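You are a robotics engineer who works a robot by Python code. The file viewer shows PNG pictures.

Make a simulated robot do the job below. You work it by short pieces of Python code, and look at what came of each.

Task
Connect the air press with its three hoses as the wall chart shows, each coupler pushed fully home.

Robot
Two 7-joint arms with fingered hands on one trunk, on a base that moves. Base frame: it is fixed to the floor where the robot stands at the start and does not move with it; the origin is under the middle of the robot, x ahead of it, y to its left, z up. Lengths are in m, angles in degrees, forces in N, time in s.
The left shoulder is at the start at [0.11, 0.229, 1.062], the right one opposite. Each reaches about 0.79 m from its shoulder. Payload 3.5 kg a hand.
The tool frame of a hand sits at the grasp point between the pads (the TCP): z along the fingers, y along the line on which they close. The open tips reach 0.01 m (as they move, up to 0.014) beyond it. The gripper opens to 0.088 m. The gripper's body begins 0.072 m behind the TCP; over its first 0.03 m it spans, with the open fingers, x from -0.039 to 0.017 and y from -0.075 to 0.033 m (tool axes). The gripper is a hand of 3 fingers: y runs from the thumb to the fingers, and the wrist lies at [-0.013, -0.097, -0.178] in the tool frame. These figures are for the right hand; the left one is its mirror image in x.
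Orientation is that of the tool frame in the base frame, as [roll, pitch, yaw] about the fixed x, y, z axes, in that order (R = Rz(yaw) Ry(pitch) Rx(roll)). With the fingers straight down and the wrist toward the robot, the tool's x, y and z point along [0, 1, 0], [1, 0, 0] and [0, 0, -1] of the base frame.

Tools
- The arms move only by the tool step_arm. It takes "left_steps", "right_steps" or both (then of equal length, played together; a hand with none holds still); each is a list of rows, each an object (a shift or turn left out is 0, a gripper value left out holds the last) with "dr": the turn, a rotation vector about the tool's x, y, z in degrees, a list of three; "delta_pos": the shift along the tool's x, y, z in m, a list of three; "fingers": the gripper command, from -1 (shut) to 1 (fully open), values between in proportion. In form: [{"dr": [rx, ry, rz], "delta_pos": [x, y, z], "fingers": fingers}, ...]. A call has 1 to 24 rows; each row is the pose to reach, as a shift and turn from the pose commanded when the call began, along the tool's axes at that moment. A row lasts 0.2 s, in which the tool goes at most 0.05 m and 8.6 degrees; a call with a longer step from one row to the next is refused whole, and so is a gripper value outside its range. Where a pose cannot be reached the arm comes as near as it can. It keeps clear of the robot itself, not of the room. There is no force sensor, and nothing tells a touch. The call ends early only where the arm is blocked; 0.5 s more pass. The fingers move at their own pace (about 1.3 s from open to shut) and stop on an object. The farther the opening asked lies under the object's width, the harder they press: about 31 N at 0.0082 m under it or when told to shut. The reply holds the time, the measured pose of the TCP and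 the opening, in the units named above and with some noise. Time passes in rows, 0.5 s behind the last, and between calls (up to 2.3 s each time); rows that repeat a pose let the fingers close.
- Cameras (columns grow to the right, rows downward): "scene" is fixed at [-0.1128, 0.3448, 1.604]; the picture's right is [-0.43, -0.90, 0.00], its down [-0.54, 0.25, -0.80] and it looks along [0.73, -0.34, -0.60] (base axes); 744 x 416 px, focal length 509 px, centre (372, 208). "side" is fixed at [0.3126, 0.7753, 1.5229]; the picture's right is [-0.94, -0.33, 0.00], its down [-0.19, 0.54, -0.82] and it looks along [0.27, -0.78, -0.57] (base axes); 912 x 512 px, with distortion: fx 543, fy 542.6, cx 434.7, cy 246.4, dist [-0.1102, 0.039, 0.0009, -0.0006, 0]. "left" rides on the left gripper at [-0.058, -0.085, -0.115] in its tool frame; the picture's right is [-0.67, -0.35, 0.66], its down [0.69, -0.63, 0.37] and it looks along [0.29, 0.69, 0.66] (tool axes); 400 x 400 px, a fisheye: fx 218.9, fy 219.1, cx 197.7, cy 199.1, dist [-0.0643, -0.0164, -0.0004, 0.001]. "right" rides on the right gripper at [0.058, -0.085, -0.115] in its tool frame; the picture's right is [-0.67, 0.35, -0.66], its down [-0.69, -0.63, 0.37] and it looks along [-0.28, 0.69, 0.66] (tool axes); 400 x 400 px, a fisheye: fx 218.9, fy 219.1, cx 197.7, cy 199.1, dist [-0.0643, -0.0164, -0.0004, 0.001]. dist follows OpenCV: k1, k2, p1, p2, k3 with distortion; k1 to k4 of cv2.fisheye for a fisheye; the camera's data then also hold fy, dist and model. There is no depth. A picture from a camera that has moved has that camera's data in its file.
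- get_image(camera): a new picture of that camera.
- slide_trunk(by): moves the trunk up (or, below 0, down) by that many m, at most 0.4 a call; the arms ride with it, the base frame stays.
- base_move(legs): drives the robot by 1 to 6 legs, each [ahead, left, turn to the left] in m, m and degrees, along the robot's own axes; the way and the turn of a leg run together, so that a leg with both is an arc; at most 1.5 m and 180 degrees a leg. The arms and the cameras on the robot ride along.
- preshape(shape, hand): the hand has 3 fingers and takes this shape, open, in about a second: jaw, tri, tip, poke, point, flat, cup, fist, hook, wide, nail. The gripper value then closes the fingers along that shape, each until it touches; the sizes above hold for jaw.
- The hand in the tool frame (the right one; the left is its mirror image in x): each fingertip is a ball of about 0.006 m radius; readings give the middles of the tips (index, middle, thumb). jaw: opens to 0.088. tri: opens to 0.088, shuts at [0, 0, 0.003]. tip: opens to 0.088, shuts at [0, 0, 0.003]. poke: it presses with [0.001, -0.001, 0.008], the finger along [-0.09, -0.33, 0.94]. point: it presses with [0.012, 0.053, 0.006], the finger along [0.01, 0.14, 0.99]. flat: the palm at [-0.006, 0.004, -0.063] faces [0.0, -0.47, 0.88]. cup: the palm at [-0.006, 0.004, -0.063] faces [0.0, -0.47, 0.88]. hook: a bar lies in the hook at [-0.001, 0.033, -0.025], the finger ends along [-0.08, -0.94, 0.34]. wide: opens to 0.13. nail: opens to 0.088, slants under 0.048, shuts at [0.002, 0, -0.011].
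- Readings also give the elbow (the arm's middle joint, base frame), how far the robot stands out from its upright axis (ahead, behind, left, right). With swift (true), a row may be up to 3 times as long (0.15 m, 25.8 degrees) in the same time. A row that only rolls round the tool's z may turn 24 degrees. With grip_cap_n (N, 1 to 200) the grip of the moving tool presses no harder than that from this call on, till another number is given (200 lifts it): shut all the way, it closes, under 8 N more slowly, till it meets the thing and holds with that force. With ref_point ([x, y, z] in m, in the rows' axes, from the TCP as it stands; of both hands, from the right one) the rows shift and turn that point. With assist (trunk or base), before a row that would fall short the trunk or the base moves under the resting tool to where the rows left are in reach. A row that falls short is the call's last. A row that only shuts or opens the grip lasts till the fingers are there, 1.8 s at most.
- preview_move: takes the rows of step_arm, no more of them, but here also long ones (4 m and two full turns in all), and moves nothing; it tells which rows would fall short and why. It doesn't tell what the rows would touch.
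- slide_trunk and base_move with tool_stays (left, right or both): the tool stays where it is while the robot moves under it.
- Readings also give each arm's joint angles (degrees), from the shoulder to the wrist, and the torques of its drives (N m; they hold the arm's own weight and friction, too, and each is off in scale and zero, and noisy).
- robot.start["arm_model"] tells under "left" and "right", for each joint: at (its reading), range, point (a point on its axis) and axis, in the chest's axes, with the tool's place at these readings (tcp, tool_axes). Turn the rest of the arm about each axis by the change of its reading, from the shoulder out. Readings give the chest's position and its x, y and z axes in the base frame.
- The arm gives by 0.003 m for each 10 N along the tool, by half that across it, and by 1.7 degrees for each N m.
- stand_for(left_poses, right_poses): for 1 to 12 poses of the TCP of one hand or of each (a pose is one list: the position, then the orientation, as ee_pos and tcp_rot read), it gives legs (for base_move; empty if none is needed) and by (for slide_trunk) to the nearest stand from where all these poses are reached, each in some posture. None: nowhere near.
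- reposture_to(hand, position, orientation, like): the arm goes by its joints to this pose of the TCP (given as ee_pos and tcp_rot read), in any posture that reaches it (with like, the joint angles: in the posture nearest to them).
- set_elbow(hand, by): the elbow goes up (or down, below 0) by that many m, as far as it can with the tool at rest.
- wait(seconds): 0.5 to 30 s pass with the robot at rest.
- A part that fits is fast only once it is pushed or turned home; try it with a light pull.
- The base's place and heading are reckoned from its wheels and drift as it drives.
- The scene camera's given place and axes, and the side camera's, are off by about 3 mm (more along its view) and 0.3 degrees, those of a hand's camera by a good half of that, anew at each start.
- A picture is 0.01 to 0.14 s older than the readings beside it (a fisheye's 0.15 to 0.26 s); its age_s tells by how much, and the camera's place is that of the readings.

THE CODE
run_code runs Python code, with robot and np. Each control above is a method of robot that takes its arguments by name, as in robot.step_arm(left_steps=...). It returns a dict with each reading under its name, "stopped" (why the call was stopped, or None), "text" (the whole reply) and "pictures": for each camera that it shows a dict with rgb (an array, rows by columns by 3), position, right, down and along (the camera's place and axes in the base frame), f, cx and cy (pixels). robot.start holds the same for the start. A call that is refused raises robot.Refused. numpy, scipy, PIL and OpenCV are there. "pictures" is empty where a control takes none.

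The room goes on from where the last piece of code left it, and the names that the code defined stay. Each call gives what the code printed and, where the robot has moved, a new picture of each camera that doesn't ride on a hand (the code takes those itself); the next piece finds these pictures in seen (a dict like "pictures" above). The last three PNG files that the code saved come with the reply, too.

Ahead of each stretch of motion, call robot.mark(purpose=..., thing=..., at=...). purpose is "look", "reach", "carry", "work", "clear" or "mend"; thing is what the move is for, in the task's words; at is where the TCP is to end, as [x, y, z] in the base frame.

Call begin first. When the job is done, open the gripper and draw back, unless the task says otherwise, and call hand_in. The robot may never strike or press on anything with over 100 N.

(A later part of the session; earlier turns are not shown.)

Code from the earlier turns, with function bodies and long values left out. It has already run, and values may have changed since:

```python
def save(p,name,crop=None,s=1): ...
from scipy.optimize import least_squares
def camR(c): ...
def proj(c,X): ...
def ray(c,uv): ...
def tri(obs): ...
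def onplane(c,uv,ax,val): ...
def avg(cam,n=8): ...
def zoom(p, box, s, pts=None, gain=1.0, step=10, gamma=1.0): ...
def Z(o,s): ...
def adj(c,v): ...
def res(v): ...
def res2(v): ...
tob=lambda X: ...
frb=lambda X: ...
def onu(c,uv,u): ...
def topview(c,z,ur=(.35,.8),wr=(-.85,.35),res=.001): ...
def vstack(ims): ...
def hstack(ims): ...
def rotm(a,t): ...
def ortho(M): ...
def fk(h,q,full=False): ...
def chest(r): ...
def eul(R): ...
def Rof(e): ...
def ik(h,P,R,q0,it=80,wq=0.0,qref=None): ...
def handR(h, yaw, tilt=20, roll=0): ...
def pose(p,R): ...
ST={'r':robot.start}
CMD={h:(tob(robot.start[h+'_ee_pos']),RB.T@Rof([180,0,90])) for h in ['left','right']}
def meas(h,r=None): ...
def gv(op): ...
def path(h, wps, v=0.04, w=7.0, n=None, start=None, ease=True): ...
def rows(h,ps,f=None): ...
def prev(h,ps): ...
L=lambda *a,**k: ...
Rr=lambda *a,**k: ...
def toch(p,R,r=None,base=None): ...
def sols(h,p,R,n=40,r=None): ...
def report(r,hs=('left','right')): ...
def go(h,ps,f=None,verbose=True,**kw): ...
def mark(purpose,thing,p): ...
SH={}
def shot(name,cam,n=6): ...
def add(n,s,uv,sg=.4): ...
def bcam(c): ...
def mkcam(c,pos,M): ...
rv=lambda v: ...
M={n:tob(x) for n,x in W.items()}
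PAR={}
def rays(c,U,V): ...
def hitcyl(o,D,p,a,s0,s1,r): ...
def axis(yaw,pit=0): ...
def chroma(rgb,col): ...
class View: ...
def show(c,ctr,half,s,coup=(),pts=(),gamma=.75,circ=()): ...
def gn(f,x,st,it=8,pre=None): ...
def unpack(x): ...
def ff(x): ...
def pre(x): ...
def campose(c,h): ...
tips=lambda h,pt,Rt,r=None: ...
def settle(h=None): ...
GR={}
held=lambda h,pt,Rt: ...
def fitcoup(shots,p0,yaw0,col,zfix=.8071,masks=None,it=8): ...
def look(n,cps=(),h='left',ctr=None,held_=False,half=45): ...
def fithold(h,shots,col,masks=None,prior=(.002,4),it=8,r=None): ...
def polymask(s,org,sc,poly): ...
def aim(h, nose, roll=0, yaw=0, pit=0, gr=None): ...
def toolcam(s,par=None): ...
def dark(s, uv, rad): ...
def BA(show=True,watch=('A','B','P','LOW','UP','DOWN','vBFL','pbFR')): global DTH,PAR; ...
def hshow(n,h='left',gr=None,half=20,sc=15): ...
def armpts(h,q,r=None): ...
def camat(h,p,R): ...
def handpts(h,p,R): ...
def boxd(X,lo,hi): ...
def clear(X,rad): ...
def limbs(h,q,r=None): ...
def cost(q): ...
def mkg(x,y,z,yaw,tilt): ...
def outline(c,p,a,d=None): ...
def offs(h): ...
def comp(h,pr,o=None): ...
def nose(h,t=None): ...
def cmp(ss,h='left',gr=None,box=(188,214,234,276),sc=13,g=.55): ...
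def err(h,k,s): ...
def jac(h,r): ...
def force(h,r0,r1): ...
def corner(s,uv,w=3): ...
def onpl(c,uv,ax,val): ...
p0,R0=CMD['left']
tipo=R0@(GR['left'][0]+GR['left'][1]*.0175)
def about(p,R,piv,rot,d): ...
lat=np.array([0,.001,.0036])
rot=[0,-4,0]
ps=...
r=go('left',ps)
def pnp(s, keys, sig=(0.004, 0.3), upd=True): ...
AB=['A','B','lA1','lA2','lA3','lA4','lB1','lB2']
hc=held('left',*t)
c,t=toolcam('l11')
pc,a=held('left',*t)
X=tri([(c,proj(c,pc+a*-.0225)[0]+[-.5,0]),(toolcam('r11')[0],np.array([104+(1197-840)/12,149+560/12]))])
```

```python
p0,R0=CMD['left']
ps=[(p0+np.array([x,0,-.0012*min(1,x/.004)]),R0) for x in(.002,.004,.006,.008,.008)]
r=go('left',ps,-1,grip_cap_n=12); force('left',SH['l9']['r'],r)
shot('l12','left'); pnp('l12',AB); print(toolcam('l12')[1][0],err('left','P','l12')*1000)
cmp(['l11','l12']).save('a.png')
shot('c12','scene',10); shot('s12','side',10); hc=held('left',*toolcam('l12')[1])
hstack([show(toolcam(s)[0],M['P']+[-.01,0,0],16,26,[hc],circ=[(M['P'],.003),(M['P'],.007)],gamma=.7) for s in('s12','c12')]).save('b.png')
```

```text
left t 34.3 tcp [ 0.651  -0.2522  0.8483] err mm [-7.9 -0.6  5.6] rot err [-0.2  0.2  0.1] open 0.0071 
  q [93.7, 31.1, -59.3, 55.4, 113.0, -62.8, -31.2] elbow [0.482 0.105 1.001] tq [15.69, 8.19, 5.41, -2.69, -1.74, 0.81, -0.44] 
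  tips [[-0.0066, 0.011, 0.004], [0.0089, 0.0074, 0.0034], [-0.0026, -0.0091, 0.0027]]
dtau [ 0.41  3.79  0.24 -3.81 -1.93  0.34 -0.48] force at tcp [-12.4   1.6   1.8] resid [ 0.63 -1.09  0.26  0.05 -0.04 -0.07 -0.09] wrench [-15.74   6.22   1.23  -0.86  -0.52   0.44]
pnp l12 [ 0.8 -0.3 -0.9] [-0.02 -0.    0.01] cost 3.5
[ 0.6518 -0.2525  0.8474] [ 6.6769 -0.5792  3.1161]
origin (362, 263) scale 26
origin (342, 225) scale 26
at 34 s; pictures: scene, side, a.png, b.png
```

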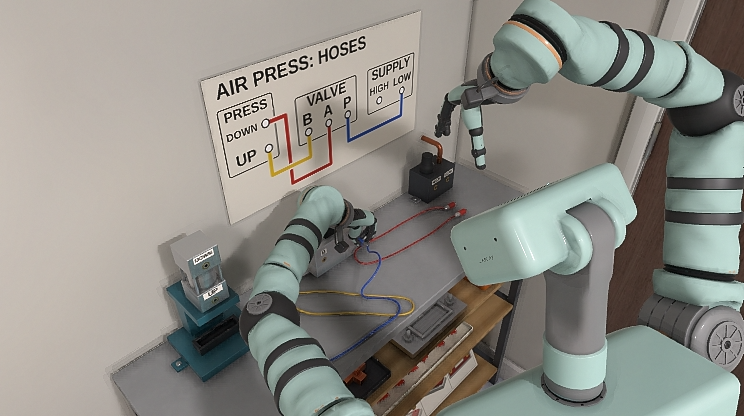

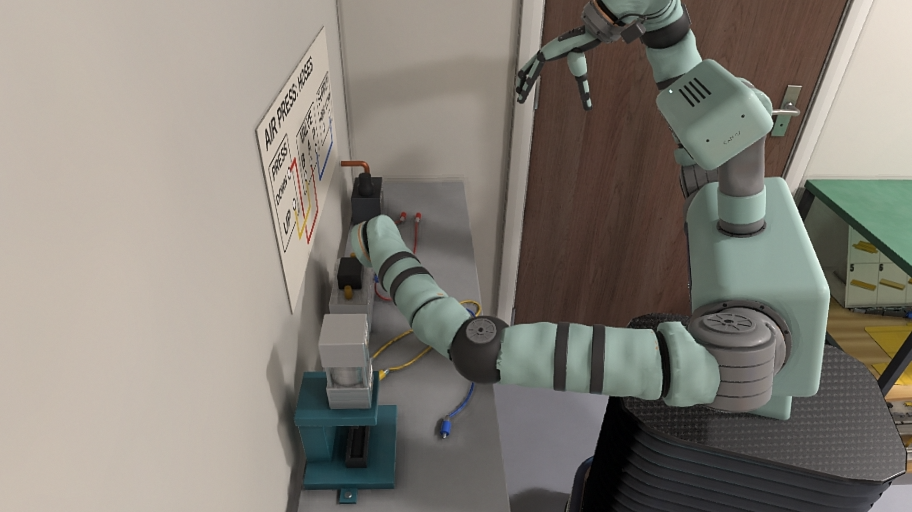

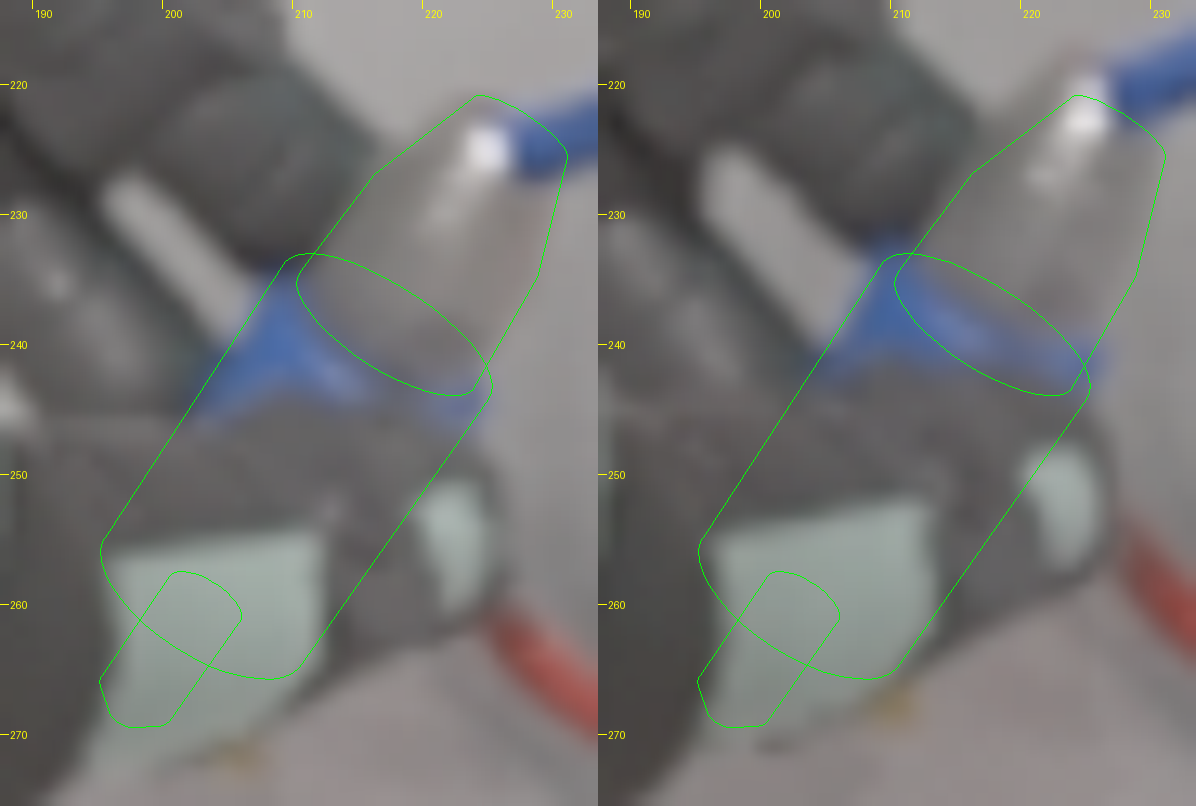

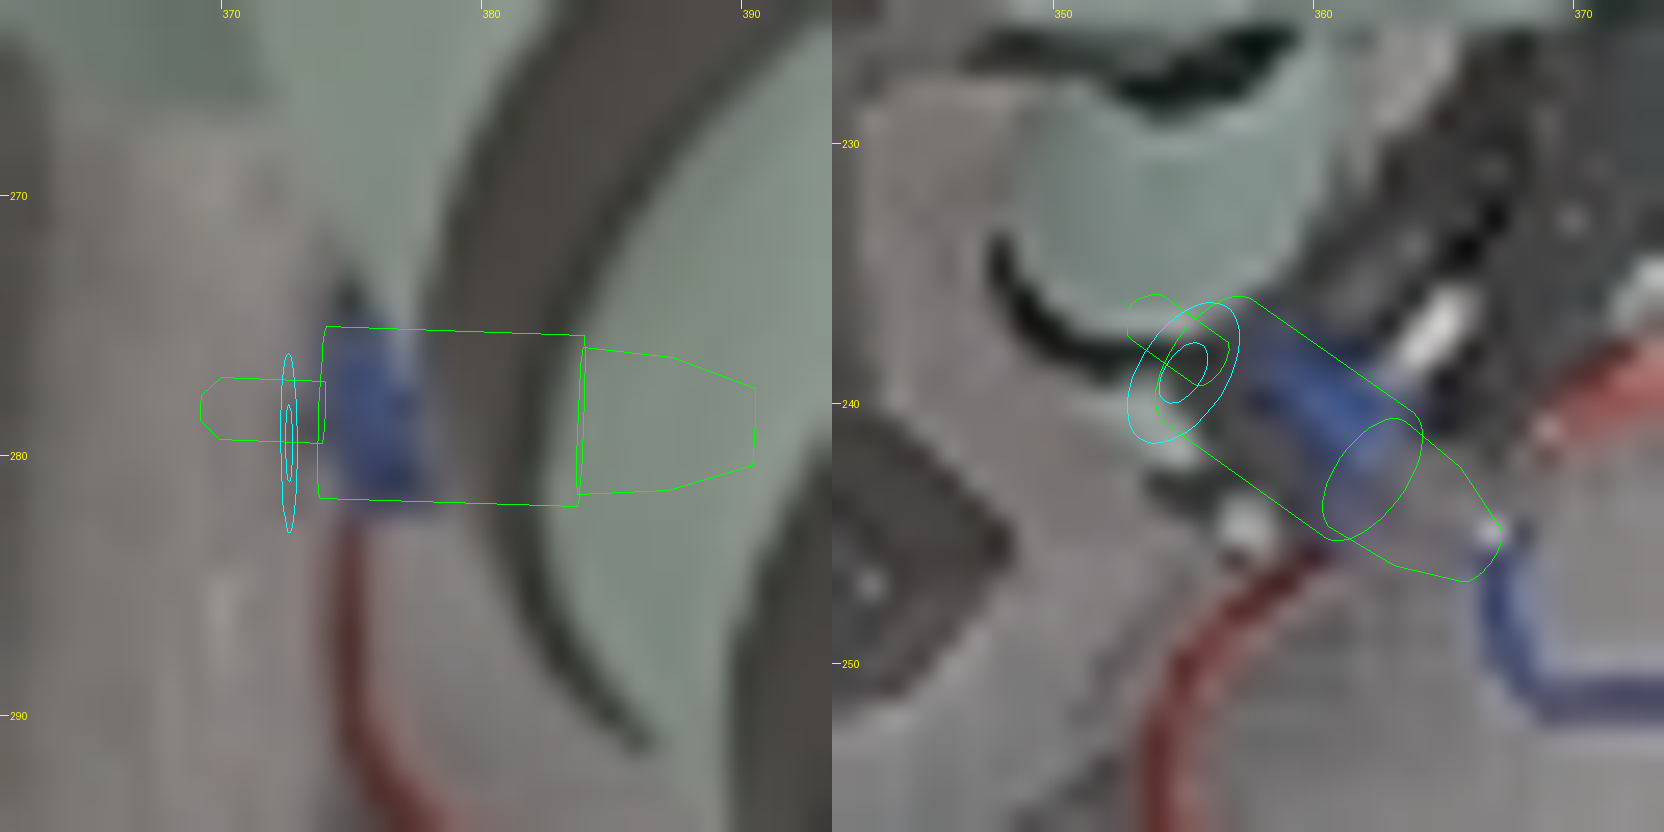

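```python
def ideal(s,k,gap,half=34,sc=17):
    c=toolcam(s)[0]; pc=M[k]-[gap+.01,0,0]
    return show(c,pc-[.006,0,0],half,sc,[(pc,np.array([1.,0,0]))],circ=[(M[k],.007)],gamma=.55)
hstack([ideal('l11','P',.007,30,14),ideal('l12','P',.0048,30,14)]).save('a.png')
print((tips('left',*toolcam('l12')[1])-M['P'])*1000)
```

```text
origin (185, 214) scale 14
origin (188, 212) scale 14
[[-25.559  -10.8242   2.842 ]
 [-10.1698  -9.6851   6.772 ]
 [-18.2723   8.3727   3.1309]]
at 34 s; pictures: a.png
```

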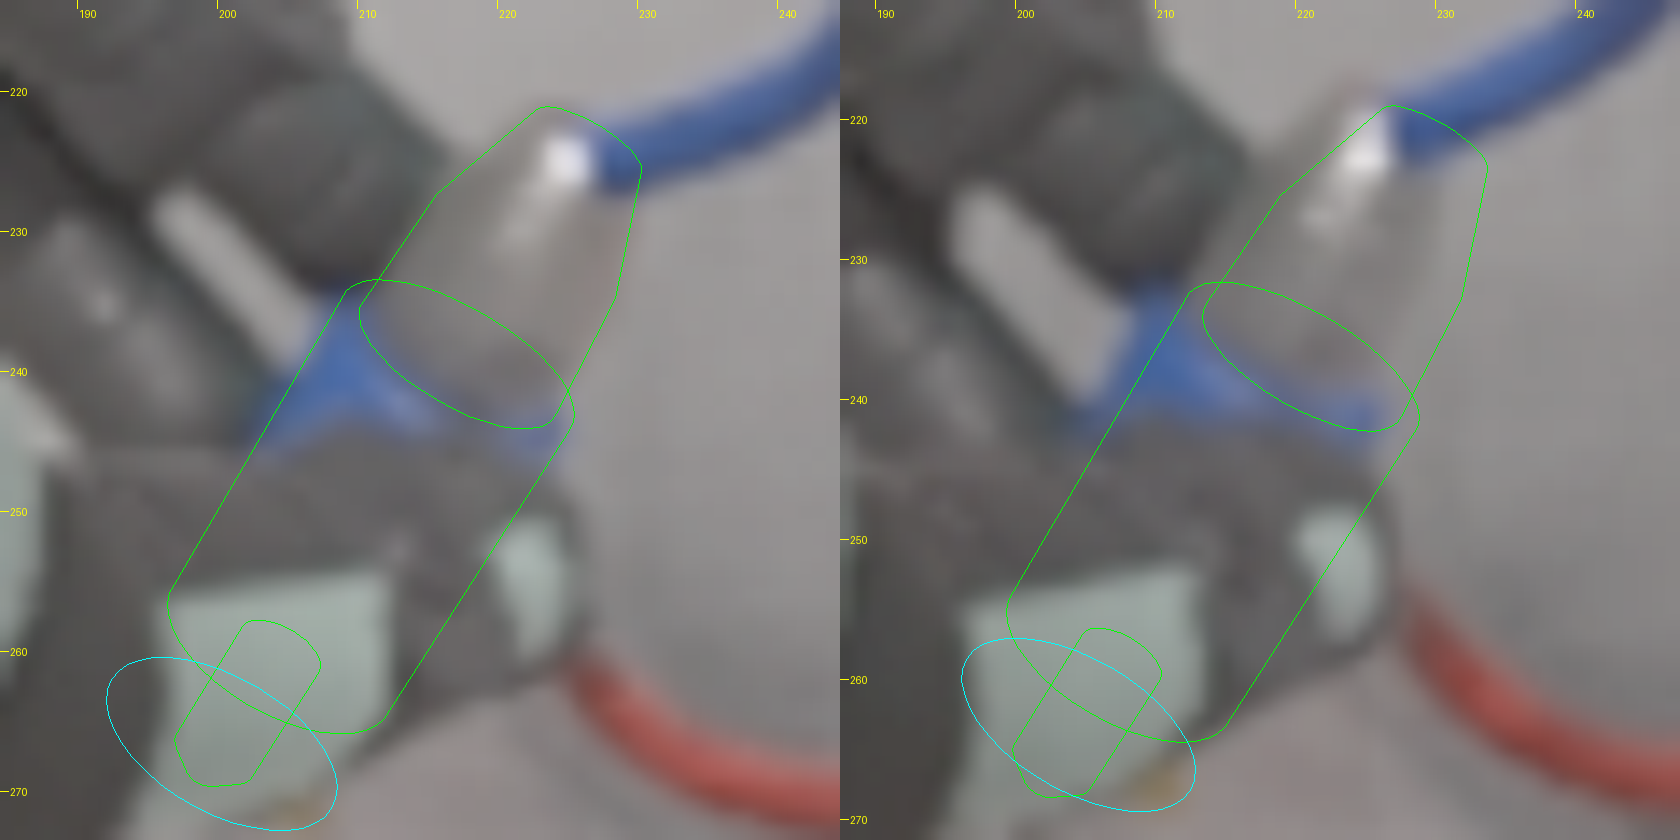

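```python
p0,R0=CMD['left']
ps=[(p0+np.array(d)/1000,R0) for d in[(.5,1.3,-1.5),(3,1.7,-2.3),(5.5,2,-3),(7,2.2,-3.4),(7,2.2,-3.4)]]
r=go('left',ps,-1,grip_cap_n=18); force('left',SH['l9']['r'],r)
shot('l13','left'); pnp('l13',AB); print((tips('left',*toolcam('l13')[1])-M['P'])*1000)
ideal('l13','P',.001,34,16).save('a.png')
shot('c13','scene',10); shot('s13','side',10); hc=(M['P']-[.01,0,0],np.array([1.,0,0]))
hstack([show(toolcam(s)[0],M['P']+[-.01,0,0],16,26,[hc],circ=[(M['P'],.003),(M['P'],.007)],gamma=.7) for s in('s13','c13')]).save('b.png')
```

```text
left t 35.5 tcp [ 0.6566 -0.2515  0.846 ] err mm [-9.3 -2.   6.7] rot err [-0.2  0.4 -0.3] open 0.0066 
  q [93.6, 30.2, -58.5, 52.7, 114.1, -63.6, -33.6] elbow [0.484 0.103 1.002] tq [12.67, 11.4, 3.92, -5.74, -3.17, 0.72, -0.66] 
  tips [[-0.0056, 0.0105, 0.0043], [0.0101, 0.0077, 0.0027], [-0.0047, -0.0085, 0.0014]]
dtau [-2.61  7.   -1.25 -6.86 -3.36  0.25 -0.7 ] force at tcp [-20.6   1.8   7.2] resid [ 0.36 -0.88  0.3  -0.09 -0.01 -0.04 -0.04] wrench [-24.28   6.07   6.84  -0.75  -0.61   0.45]
pnp l13 [-0.3 -0.1  0.2] [ 0.03  0.01 -0.01] cost 2.9
[[-20.0635  -9.485    1.5578]
 [ -4.834   -9.1121   6.539 ]
 [-16.1891   9.3241   2.7526]]
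origin (182, 206) scale 16
origin (362, 263) scale 26
origin (342, 225) scale 26
at 35 s; pictures: scene, side, a.png, b.png
```

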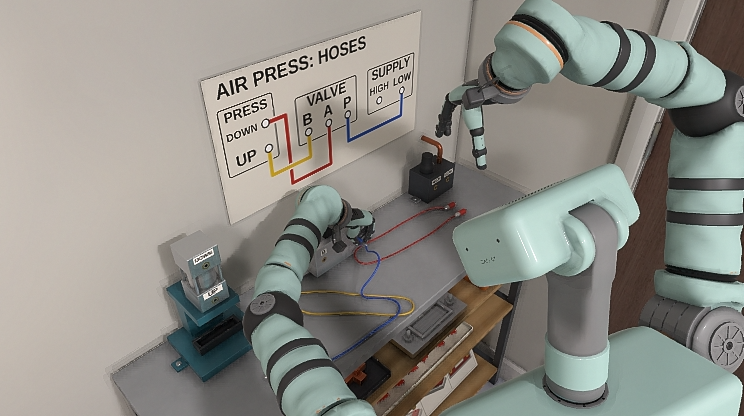

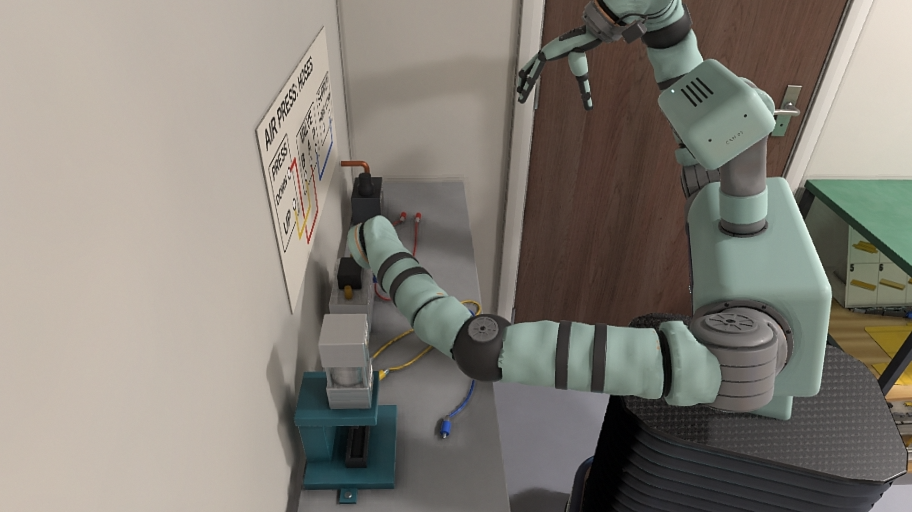

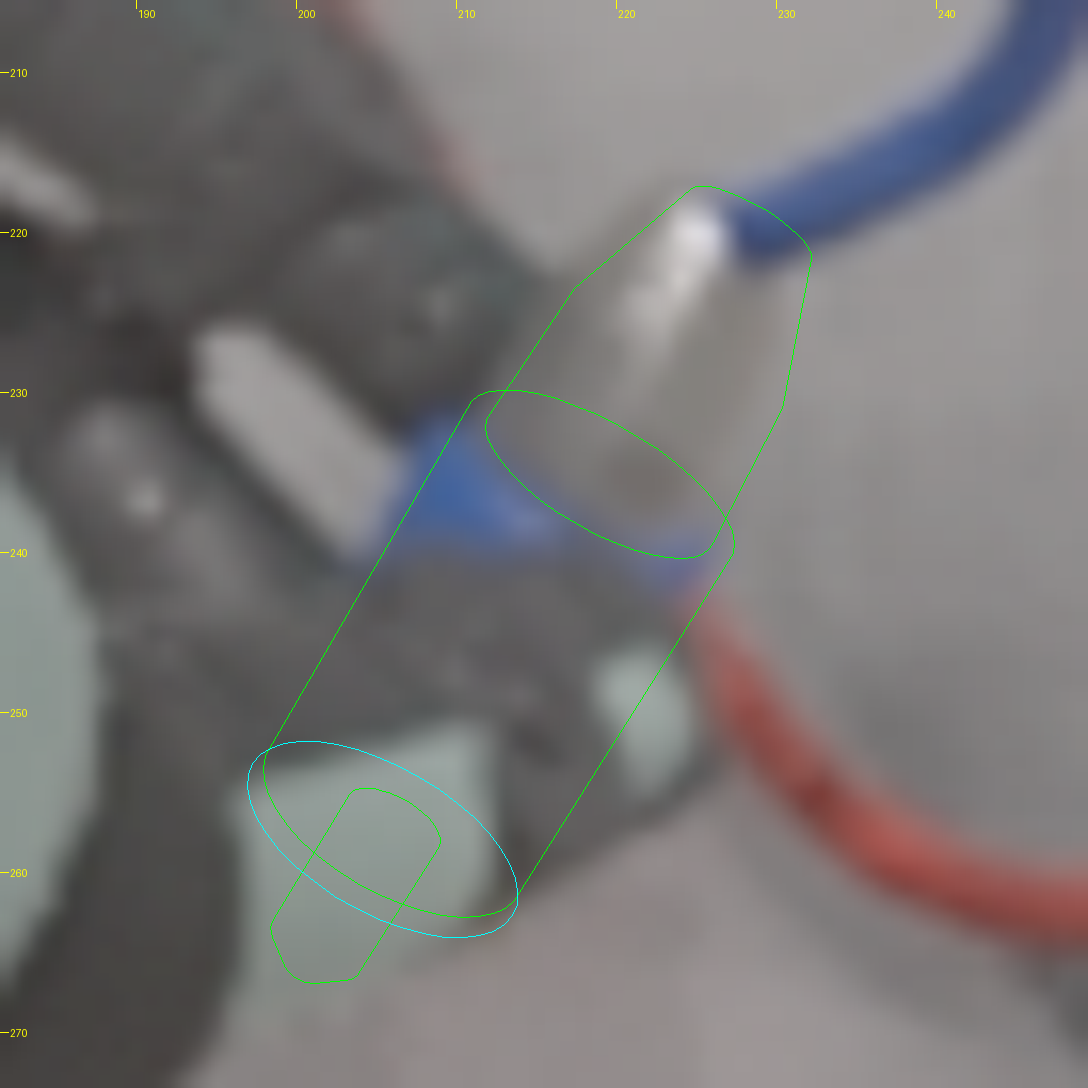

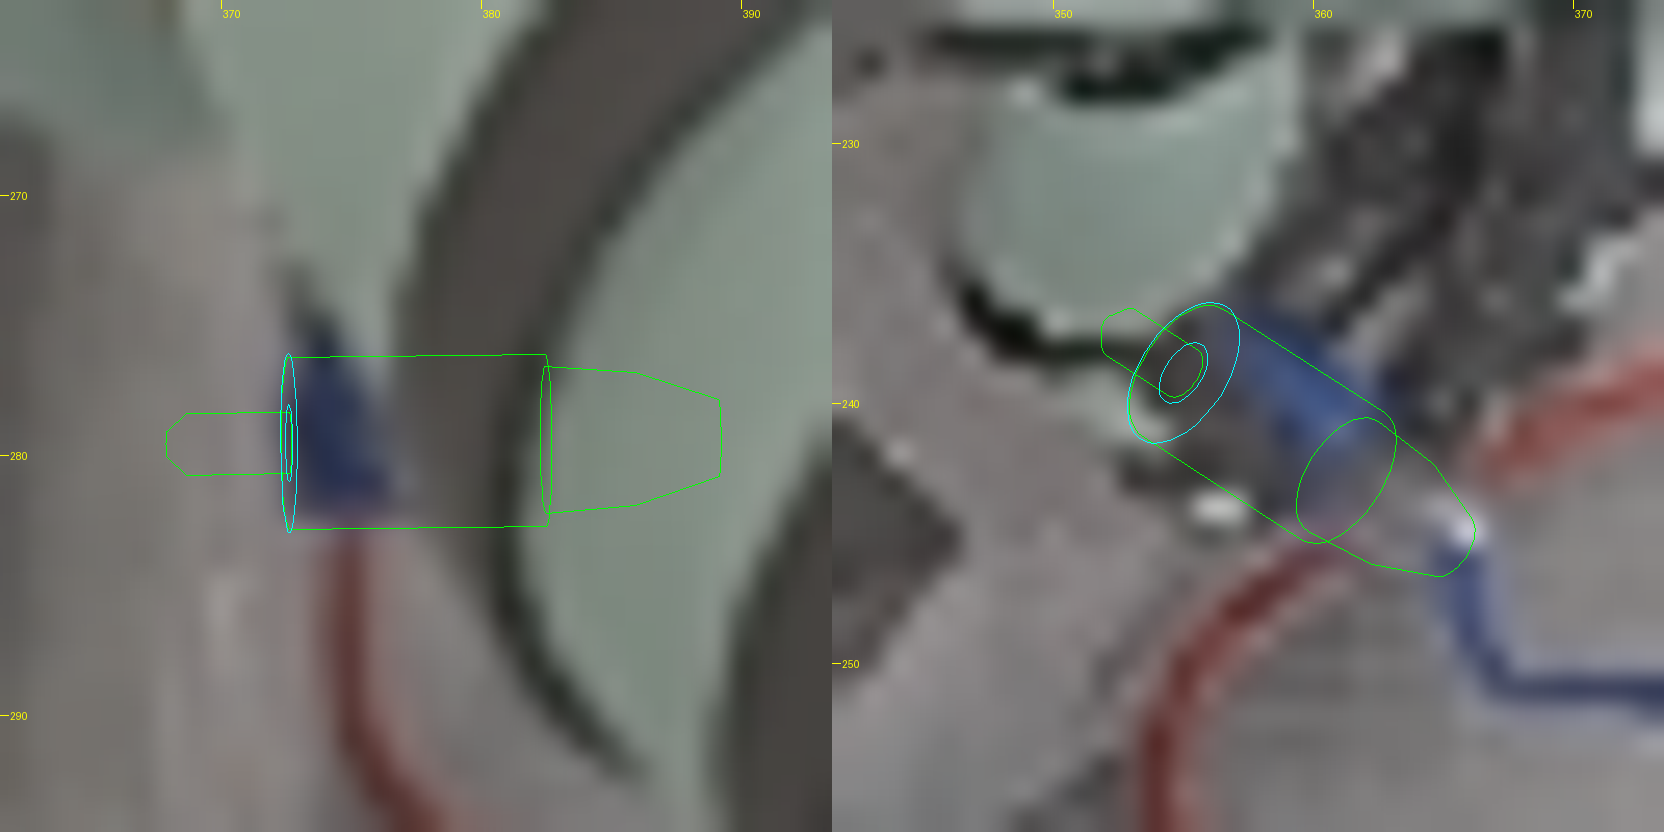

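```python
p0,R0=CMD['left']
ps=[(p0+np.array(d)/1000,R0) for d in[(1.5,.3,0),(3,.6,0),(3,.6,0)]]
r=go('left',ps); force('left',SH['l9']['r'],r)
shot('l14','left'); pnp('l14',AB); print((tips('left',*toolcam('l14')[1])-M['P'])*1000)
hstack([ideal(s,'P',.001,26,16) for s in('l13','l14')]).save('a.png')
shot('c14','scene',10); shot('s14','side',10)
vstack([hstack([show(toolcam(s+n)[0],M['P']+[-.01,0,0],12,26,[hc],gamma=.7) for s in 'sc']) for n in('13','14')]).save('b.png')
```

```text
left t 36.1 tcp [ 0.6569 -0.2523  0.847 ] err mm [-12.   -3.5   7.7] rot err [-0.4  0.5 -0.6] open 0.0065 
  q [93.6, 29.7, -58.1, 51.5, 114.6, -64.1, -34.6] elbow [0.483 0.099 1.   ] tq [14.24, 14.07, 4.88, -6.96, -3.95, 1.2, -0.84] 
  tips [[-0.0058, 0.012, 0.004], [0.0097, 0.0079, 0.0027], [-0.0032, -0.0071, 0.0003]]
dtau [-1.04  9.67 -0.29 -8.08 -4.14  0.73 -0.88] force at tcp [-26.1   2.    5.2] resid [ 0.43 -0.95  0.35  0.09 -0.09 -0.05 -0.05] wrench [-28.51   5.65   4.61  -0.71  -0.34   0.25]
pnp l14 [-0.2  1.  -0.5] [ 0.   -0.01  0.  ] cost 1.4
[[-20.2393 -10.6121   2.2942]
 [ -4.8716  -9.0555   6.7841]
 [-14.7769   8.0991   4.599 ]]
origin (190, 214) scale 16
origin (191, 213) scale 16
origin (366, 267) scale 26
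origin (346, 229) scale 26
origin (366, 267) scale 26
origin (346, 229) scale 26
at 36 s; pictures: scene, side, a.png, b.png
```

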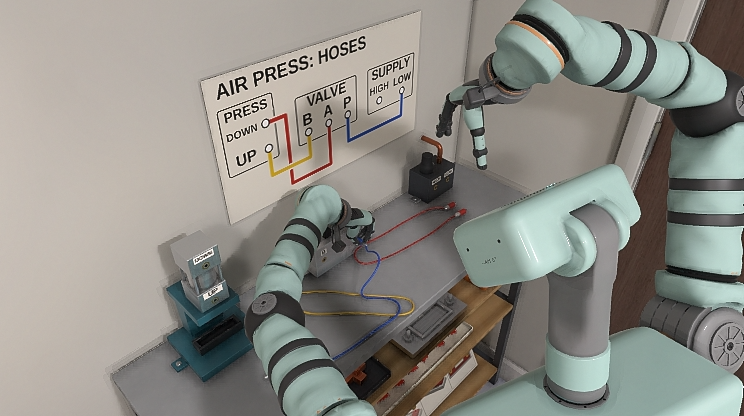

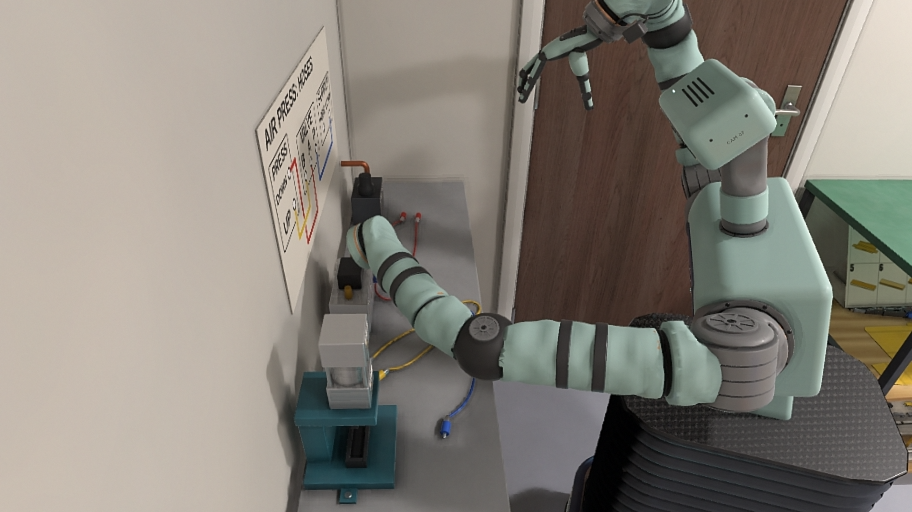

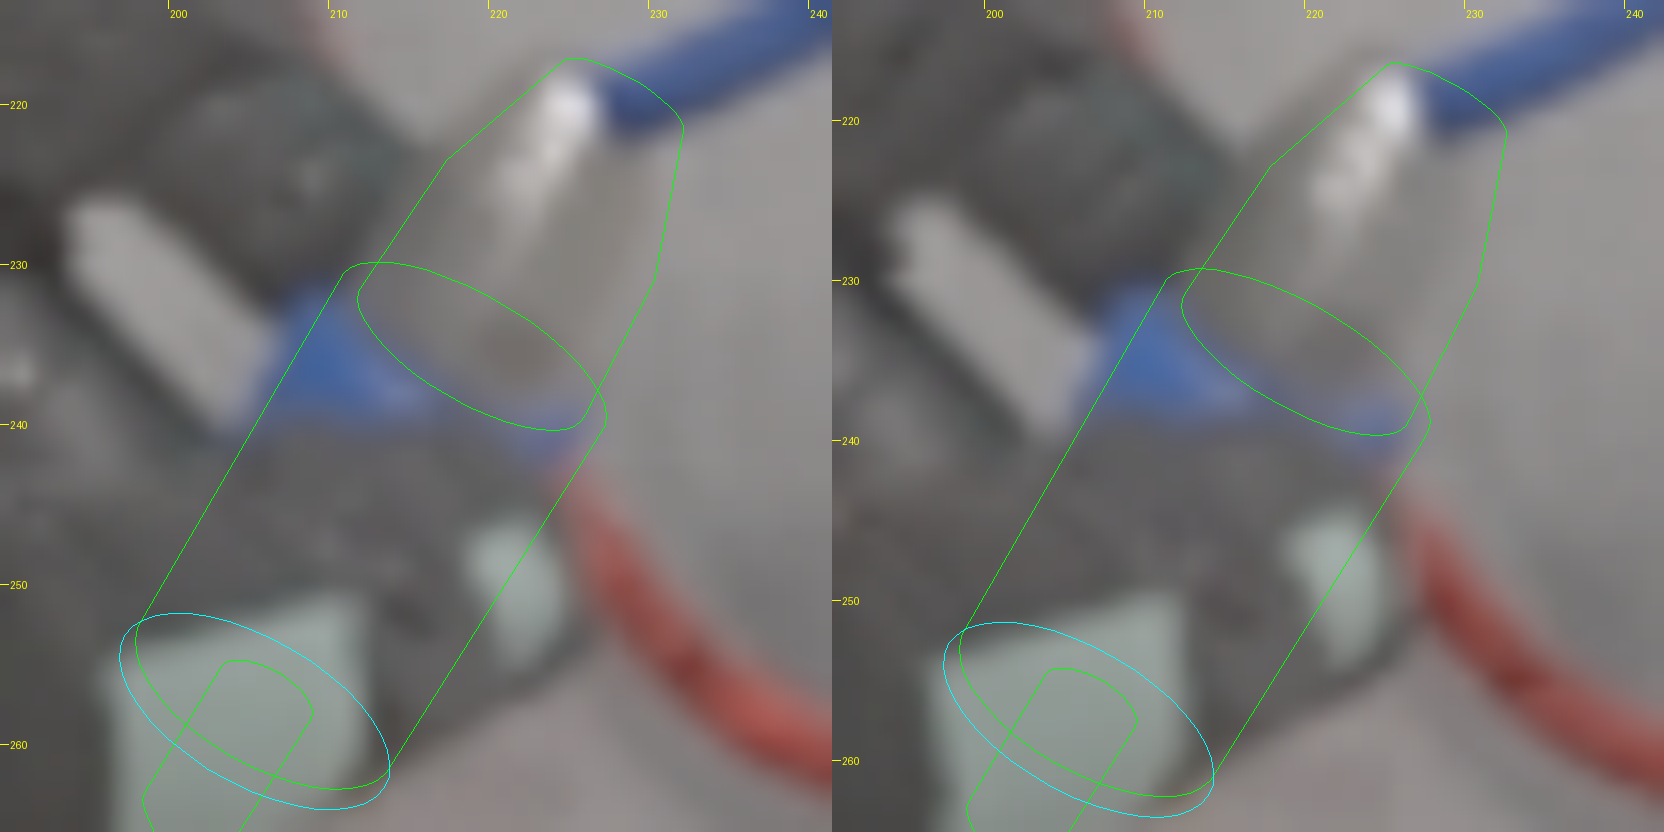

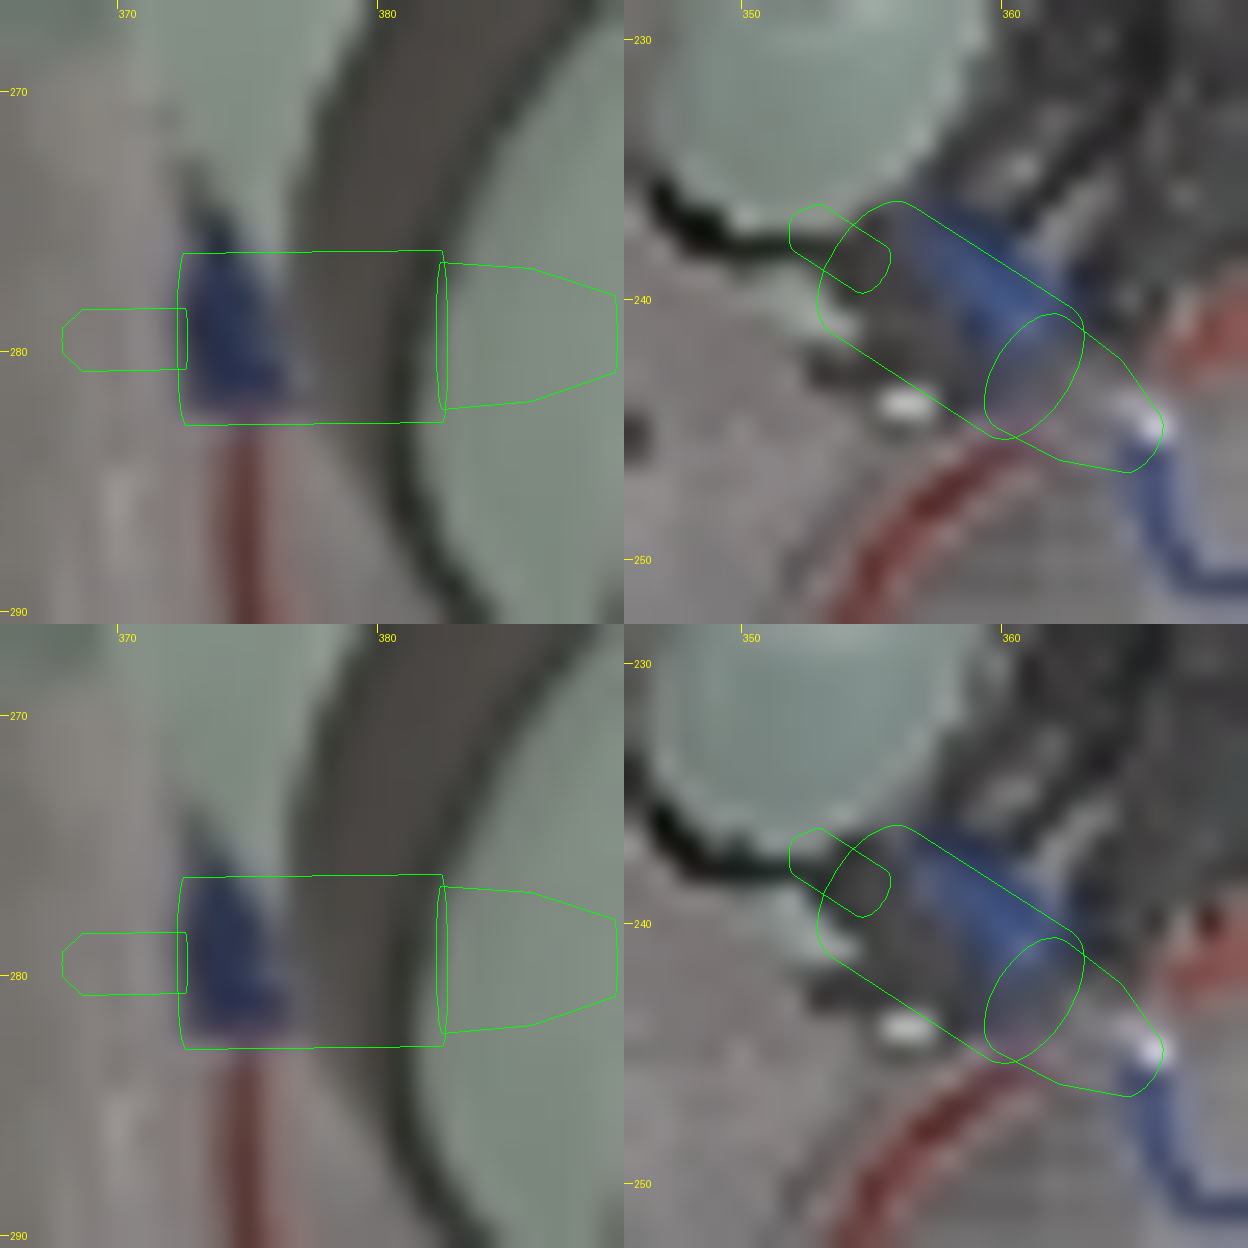

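```python
p0,R0=CMD['left']; print(p0); tg=np.array([.651,-.2525,.8425])
ps=[(p0+(tg-p0)*k,R0) for k in(.3,.6,.85,1,1)]
r=go('left',ps); force('left',SH['l9']['r'],r)
shot('l15','left'); pnp('l15',AB); print((tips('left',*toolcam('l15')[1])-M['P'])*1000)
hstack([ideal(s,'P',.001,26,16) for s in('l14','l15')]).save('a.png')
shot('c15','scene',10); shot('s15','side',10)
vstack([hstack([show(toolcam(s+n)[0],M['P']+[-.01,0,0],12,26,[hc],gamma=.7) for s in 'sc']) for n in('14','15')]).save('b.png')
```

```text
[ 0.6689 -0.2488  0.8393]
left t 37.6 tcp [ 0.6521 -0.2513  0.8457] err mm [1.1 1.2 3.2] rot err [-0.2 -0.1  0.3] open 0.006 
  q [93.2, 32.2, -59.5, 58.1, 111.3, -62.0, -29.3] elbow [0.485 0.111 1.   ] tq [13.95, 1.61, 4.62, 2.43, 0.98, 0.21, 0.22] 
  tips [[-0.0042, 0.0098, 0.0029], [0.0103, 0.0079, 0.0032], [-0.0002, -0.0085, 0.0019]]
dtau [-1.33 -2.79 -0.55  1.31  0.79 -0.26  0.18] force at tcp [5.  0.2 1.6] resid [-0.21 -0.21  0.21 -0.21  0.06  0.    0.02] wrench [ 3.26  1.45  1.65 -0.19 -0.35  0.23]
pnp l15 [0.4 0.3 0.3] [ 0.01 -0.    0.  ] cost 13.5
[[-22.5275  -8.3283   2.9298]
 [ -8.231   -8.7528   5.9924]
 [-15.5859   9.0977   3.1345]]
origin (191, 213) scale 16
origin (187, 218) scale 16
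origin (366, 267) scale 26
origin (346, 229) scale 26
origin (366, 267) scale 26
origin (346, 229) scale 26
at 38 s; pictures: scene, side, a.png, b.png
```

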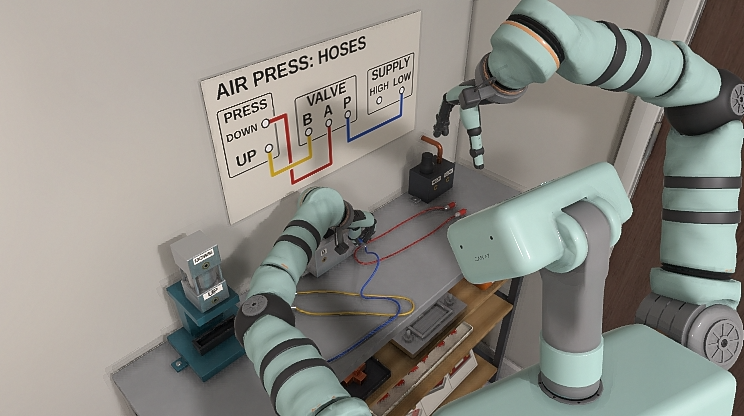

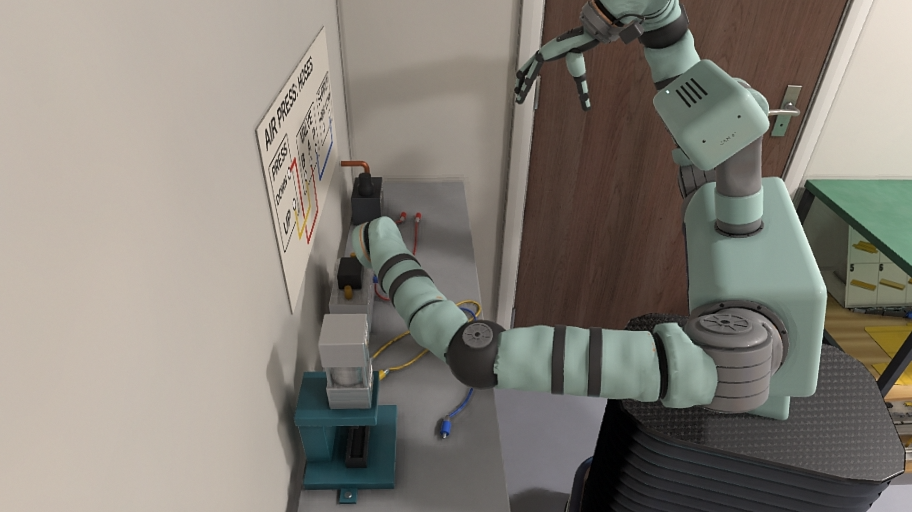

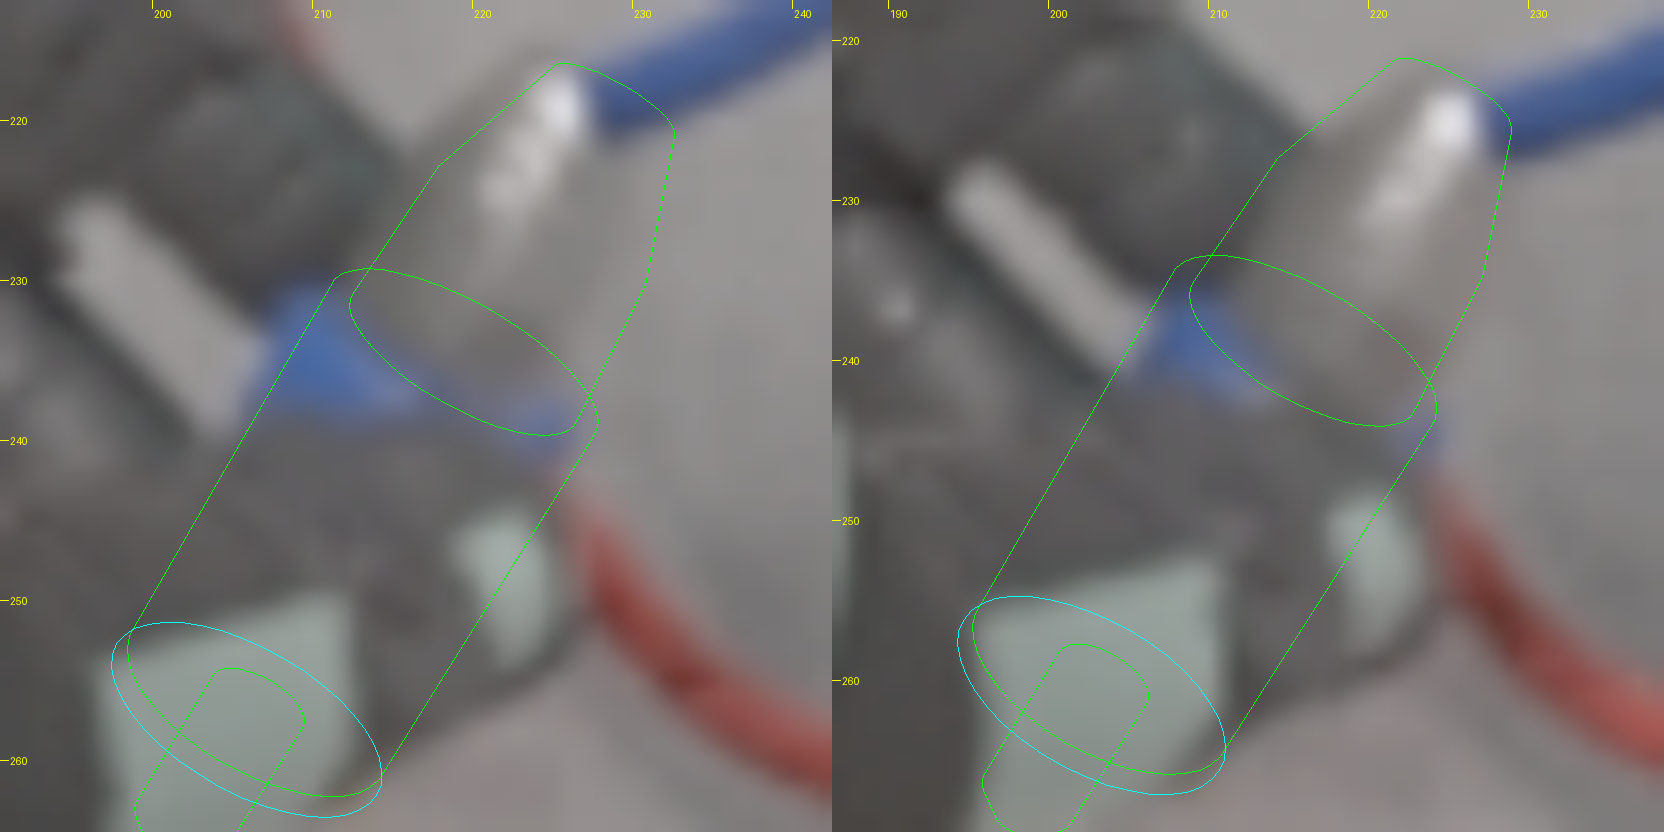

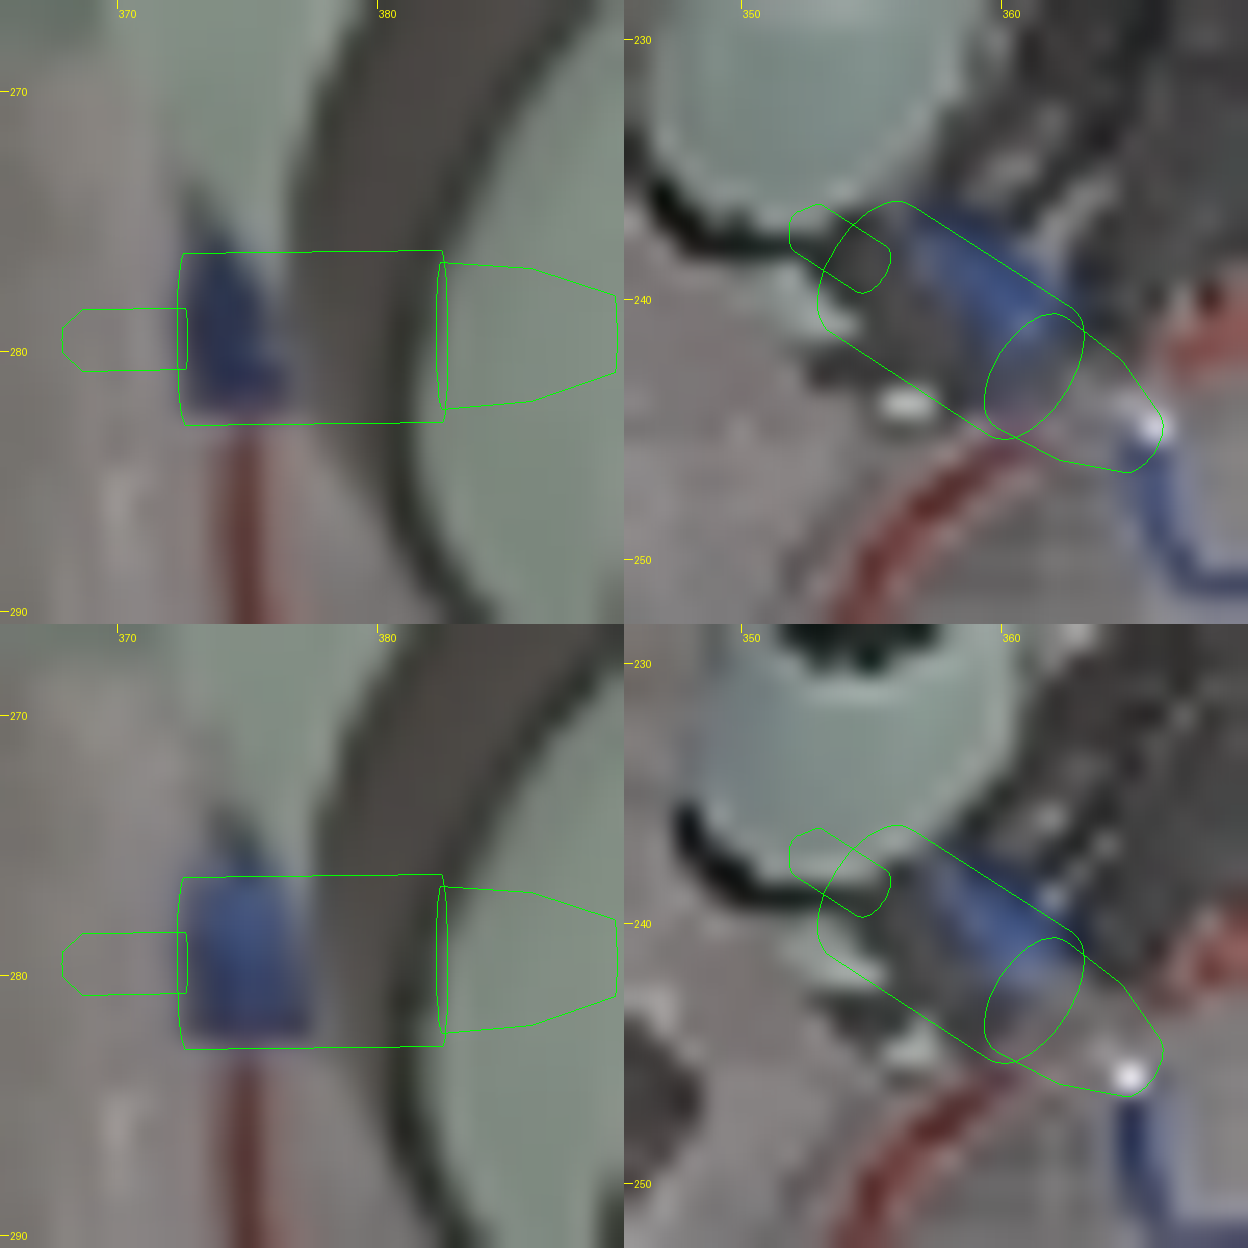

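```python
mark('clear','blue hose coupler in valve port P',[.635,-.23,.89])
p0,R0=CMD['left']
ps=[(p0+[.001,0,0],R0),(p0+[.001,0,0],R0)]+[(p0+np.array(d),R0) for d in[(-.002,0,.008),(-.006,.003,.022),(-.010,.010,.036),(-.012,.016,.043)]]
r=go('left',ps,gv(.026),verbose=False); settle(); report(ST['r'],['left'])
shot('l16','left',10); pnp('l16',AB,sig=(.001,.1))
c=toolcam('l16')[0]; show(c,M['P']-[.012,0,0],36,22,[(M['P']-[.01,0,0],np.array([1.,0,0]))],circ=[(M['P'],.007)],gamma=.6).save('a.png')
shot('c16','scene',10); shot('s16','side',10)
hstack([show(toolcam(s+'16')[0],M['P']+[-.01,0,0],14,26,[hc],gamma=.7) for s in 'sc']).save('b.png')
def top(s,z=.805,**k):
    c=toolcam(s)[0]; return topview({**c,**{q:frb(c[q]) for q in('position','right','down','along')}},z,**k)
vstack([top('c16'),top('s16')]).save('c.png')
```

```text
left t 39.7 tcp [ 0.6368 -0.2353  0.8873] err mm [-2.2  1.2  1.8] rot err [-0.1  0.1  0.2] open 0.0265 
  q [95.7, 38.1, -60.8, 67.0, 113.2, -64.0, -22.4] elbow [0.492 0.135 1.027] tq [14.59, 3.66, 5.93, 0.38, 0.11, 0.45, 0.01] 
  tips [[-0.0049, 0.0185, 0.0043], [0.0093, 0.0187, 0.0031], [-0.0003, -0.0185, 0.0024]]
pnp l16 [-0.1 -0.5  0.7] [ 0.    0.01 -0.01] cost 1.3
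origin (196, 221) scale 22
origin (364, 265) scale 26
origin (344, 227) scale 26
at 40 s; pictures: scene, side, a.png, b.png, c.png
```

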